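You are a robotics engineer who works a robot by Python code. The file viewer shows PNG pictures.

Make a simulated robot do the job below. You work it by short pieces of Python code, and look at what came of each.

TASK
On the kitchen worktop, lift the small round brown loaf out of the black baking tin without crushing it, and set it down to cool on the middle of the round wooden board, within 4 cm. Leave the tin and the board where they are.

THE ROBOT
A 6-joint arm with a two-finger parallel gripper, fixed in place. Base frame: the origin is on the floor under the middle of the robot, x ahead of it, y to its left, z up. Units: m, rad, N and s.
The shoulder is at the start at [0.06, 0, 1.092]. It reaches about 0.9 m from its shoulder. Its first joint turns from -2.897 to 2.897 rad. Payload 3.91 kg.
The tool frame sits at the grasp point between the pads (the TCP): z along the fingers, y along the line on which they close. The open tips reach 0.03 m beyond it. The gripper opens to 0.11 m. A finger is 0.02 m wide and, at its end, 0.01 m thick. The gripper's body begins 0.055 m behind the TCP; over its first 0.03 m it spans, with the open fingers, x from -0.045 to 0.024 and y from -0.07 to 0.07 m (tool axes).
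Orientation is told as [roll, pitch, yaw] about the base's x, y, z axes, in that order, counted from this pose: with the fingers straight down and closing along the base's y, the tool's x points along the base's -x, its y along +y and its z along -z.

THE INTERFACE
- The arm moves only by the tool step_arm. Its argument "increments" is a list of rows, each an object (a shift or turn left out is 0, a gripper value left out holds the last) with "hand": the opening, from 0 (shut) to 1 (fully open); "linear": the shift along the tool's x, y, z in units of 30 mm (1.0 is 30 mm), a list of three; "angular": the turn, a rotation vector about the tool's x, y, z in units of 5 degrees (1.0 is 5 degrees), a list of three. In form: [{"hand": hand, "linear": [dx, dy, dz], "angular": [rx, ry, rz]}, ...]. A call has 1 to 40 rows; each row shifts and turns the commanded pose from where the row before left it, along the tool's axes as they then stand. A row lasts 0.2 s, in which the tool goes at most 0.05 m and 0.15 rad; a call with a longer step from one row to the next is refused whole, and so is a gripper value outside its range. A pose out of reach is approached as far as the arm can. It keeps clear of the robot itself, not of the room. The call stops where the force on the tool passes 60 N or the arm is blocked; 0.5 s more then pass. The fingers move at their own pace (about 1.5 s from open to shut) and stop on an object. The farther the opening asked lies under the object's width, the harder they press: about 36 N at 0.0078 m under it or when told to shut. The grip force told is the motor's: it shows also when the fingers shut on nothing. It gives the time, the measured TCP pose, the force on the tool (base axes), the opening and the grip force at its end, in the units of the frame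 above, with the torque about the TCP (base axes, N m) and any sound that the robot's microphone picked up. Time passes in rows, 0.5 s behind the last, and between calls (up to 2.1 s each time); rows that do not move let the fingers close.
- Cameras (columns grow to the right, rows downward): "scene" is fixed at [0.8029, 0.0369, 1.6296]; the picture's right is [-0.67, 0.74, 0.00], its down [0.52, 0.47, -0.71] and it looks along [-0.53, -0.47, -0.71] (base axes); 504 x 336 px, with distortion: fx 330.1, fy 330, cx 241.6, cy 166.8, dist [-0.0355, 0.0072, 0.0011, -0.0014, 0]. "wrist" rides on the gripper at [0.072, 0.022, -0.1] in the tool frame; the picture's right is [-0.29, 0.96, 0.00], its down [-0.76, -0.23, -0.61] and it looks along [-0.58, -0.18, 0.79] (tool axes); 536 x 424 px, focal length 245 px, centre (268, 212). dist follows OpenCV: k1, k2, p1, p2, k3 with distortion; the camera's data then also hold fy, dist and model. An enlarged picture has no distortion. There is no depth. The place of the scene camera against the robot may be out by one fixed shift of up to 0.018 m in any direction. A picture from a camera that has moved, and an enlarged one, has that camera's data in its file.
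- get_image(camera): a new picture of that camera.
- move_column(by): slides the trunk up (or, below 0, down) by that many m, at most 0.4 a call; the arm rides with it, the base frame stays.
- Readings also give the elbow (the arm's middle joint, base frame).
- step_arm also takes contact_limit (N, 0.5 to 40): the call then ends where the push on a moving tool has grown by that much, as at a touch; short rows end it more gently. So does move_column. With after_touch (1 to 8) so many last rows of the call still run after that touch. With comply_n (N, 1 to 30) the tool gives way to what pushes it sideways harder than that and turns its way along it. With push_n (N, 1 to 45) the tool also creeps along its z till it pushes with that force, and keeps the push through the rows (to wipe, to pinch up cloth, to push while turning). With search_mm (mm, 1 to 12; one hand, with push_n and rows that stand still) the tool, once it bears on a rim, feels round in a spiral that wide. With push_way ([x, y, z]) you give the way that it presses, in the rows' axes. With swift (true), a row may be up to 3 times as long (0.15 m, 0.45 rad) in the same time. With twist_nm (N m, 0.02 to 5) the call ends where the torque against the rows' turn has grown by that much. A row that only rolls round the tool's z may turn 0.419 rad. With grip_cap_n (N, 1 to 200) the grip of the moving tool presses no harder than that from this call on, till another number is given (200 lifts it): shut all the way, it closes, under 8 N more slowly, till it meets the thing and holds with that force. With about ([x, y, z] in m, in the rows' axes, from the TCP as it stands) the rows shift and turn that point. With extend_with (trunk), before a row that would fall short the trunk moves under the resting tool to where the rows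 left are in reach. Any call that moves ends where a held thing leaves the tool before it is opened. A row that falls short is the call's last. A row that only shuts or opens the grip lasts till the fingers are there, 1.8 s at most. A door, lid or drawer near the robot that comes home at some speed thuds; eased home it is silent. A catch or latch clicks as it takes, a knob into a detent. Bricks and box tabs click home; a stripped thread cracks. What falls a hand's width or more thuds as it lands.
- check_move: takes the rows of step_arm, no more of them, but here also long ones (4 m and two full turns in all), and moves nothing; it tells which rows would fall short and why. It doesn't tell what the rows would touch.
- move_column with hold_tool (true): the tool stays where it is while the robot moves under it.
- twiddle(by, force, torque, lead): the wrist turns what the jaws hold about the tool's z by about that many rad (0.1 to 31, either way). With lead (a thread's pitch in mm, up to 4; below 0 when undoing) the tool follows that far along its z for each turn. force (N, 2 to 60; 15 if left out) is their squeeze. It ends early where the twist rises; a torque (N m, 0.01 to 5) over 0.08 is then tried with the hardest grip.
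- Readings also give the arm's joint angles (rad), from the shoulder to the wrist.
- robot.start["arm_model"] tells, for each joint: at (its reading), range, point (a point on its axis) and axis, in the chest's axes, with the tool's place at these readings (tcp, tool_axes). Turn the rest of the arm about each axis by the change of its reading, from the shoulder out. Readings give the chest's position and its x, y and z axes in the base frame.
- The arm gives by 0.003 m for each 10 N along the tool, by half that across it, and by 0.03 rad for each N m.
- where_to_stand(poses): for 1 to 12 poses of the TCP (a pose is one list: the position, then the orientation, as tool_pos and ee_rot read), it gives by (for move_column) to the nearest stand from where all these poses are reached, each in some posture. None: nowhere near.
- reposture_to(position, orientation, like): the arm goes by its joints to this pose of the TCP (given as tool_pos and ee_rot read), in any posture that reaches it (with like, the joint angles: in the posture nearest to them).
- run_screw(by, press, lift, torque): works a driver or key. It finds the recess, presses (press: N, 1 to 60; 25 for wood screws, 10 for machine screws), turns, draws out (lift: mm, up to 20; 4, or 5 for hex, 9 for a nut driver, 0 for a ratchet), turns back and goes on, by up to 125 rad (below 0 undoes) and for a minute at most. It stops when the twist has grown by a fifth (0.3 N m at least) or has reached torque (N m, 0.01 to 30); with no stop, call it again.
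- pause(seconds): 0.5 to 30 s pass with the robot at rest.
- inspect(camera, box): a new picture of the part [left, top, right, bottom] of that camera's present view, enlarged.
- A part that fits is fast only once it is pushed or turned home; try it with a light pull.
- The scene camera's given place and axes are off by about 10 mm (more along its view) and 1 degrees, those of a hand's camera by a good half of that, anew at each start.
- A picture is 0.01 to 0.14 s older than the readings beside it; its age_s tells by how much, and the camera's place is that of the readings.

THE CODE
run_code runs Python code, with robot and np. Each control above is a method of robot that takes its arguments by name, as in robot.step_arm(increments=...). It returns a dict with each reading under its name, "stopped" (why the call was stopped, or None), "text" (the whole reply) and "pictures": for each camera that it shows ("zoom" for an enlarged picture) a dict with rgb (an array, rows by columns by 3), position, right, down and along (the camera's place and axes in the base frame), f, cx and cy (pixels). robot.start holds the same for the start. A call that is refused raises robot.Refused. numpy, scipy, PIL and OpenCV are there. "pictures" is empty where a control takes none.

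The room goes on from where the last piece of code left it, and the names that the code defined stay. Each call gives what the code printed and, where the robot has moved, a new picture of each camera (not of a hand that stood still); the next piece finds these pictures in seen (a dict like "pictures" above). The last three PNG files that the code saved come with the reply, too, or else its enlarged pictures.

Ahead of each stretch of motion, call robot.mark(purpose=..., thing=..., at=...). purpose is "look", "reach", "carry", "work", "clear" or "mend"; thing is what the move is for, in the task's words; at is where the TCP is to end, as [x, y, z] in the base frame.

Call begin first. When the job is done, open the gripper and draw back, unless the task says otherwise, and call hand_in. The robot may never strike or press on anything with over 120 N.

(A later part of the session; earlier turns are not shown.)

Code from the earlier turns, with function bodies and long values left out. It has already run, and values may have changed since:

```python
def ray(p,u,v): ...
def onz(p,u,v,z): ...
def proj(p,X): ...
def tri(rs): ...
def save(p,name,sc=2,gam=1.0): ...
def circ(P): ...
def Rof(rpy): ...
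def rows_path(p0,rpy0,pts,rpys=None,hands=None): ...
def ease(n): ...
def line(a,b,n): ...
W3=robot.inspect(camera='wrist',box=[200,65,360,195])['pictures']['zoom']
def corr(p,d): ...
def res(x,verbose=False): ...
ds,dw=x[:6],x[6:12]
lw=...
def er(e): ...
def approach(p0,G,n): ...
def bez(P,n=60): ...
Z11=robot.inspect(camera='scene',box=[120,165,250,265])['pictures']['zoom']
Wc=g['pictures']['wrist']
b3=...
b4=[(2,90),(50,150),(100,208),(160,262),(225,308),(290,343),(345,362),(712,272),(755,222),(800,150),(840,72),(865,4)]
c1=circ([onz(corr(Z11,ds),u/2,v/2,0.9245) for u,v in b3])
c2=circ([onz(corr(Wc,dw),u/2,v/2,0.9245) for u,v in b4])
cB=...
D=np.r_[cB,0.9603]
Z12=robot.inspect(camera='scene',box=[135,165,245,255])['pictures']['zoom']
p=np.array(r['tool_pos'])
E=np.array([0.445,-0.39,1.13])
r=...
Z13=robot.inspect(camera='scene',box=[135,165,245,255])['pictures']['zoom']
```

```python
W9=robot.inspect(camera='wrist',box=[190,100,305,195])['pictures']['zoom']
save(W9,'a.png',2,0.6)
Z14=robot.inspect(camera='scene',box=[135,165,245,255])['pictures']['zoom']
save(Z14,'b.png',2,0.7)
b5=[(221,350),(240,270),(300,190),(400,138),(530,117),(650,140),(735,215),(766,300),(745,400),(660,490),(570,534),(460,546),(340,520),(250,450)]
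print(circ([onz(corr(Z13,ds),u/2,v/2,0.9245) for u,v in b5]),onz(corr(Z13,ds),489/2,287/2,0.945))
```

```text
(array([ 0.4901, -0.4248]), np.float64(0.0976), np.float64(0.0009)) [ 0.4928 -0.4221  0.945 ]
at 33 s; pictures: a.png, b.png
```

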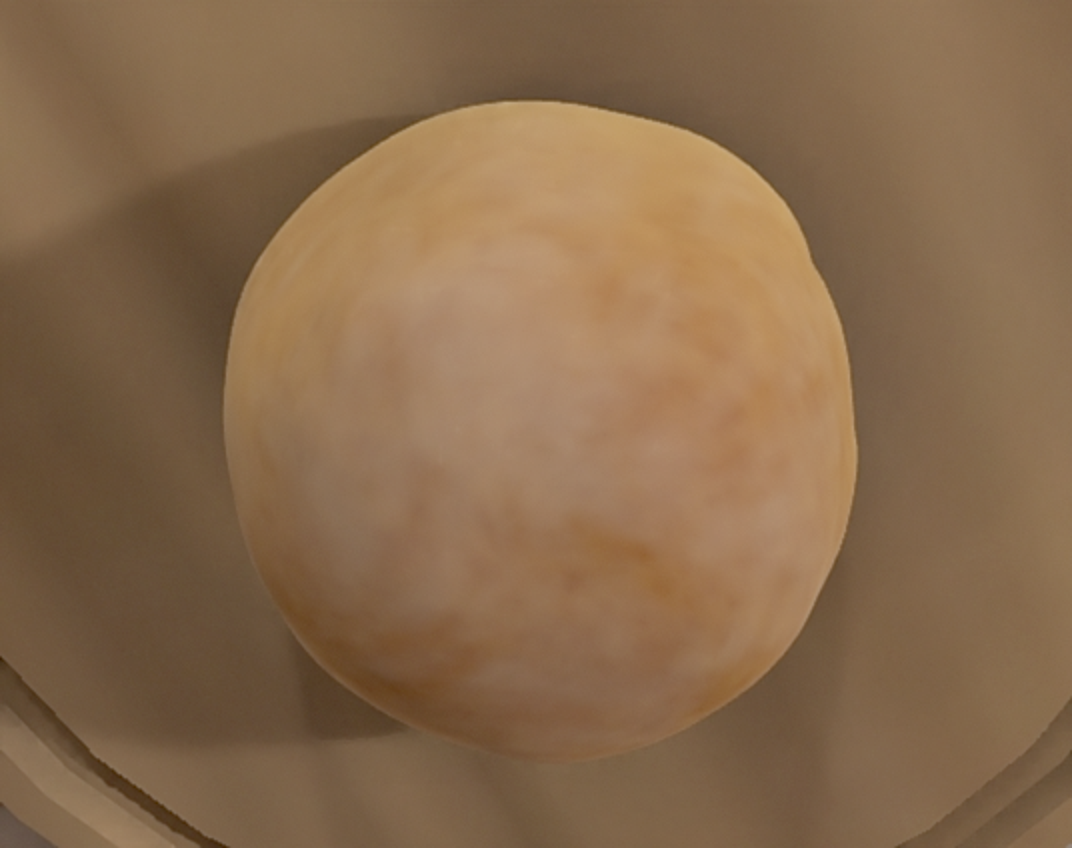

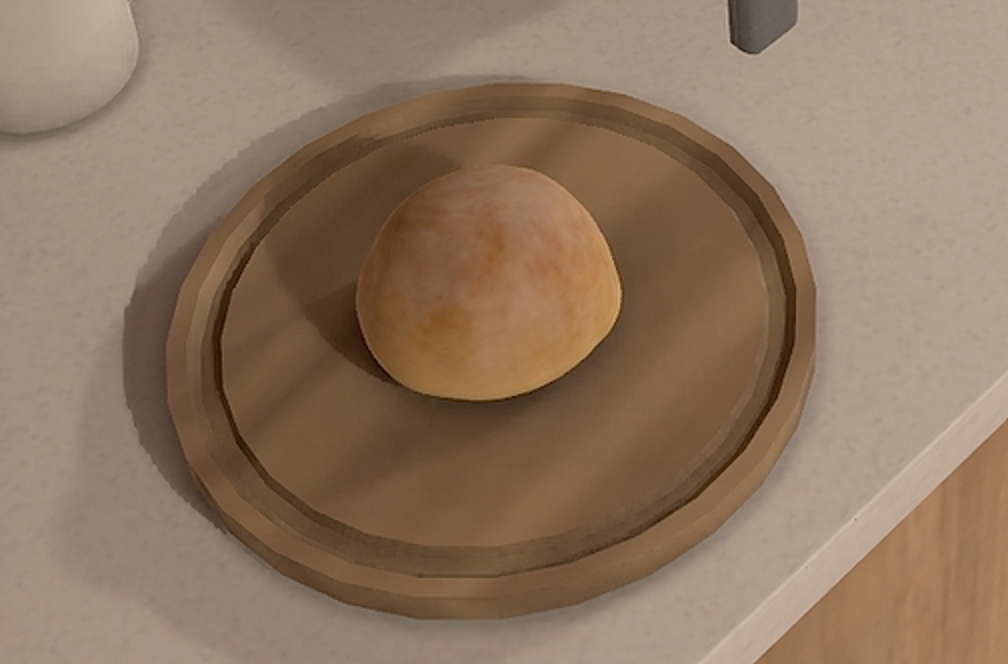

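```python
l2=[(223,400),(240,295),(300,205),(400,130),(520,100),(620,111),(700,138),(780,195),(812,260),(845,335),(857,450),(843,540),(790,650),(700,718),(560,762),(420,728),(310,655),(245,540),(228,470)]
A=np.array([onz(corr(W3,dw),u/2,v/2,0.910+0.022) for u,v in lw]);Bq=np.array([onz(corr(W9,dw),u/2,v/2,0.9245+0.022) for u,v in l2])
print(np.ptp(A,axis=0),np.ptp(Bq,axis=0),(Bq.max(0)+Bq.min(0))/2)
```

```text
[0.0932 0.0889 0.    ] [0.0923 0.0879 0.    ] [ 0.4937 -0.422   0.9465]
at 33 s; pictures: none, as the robot has not moved
```

Request:
hand_in()

```text
Handed in.
```

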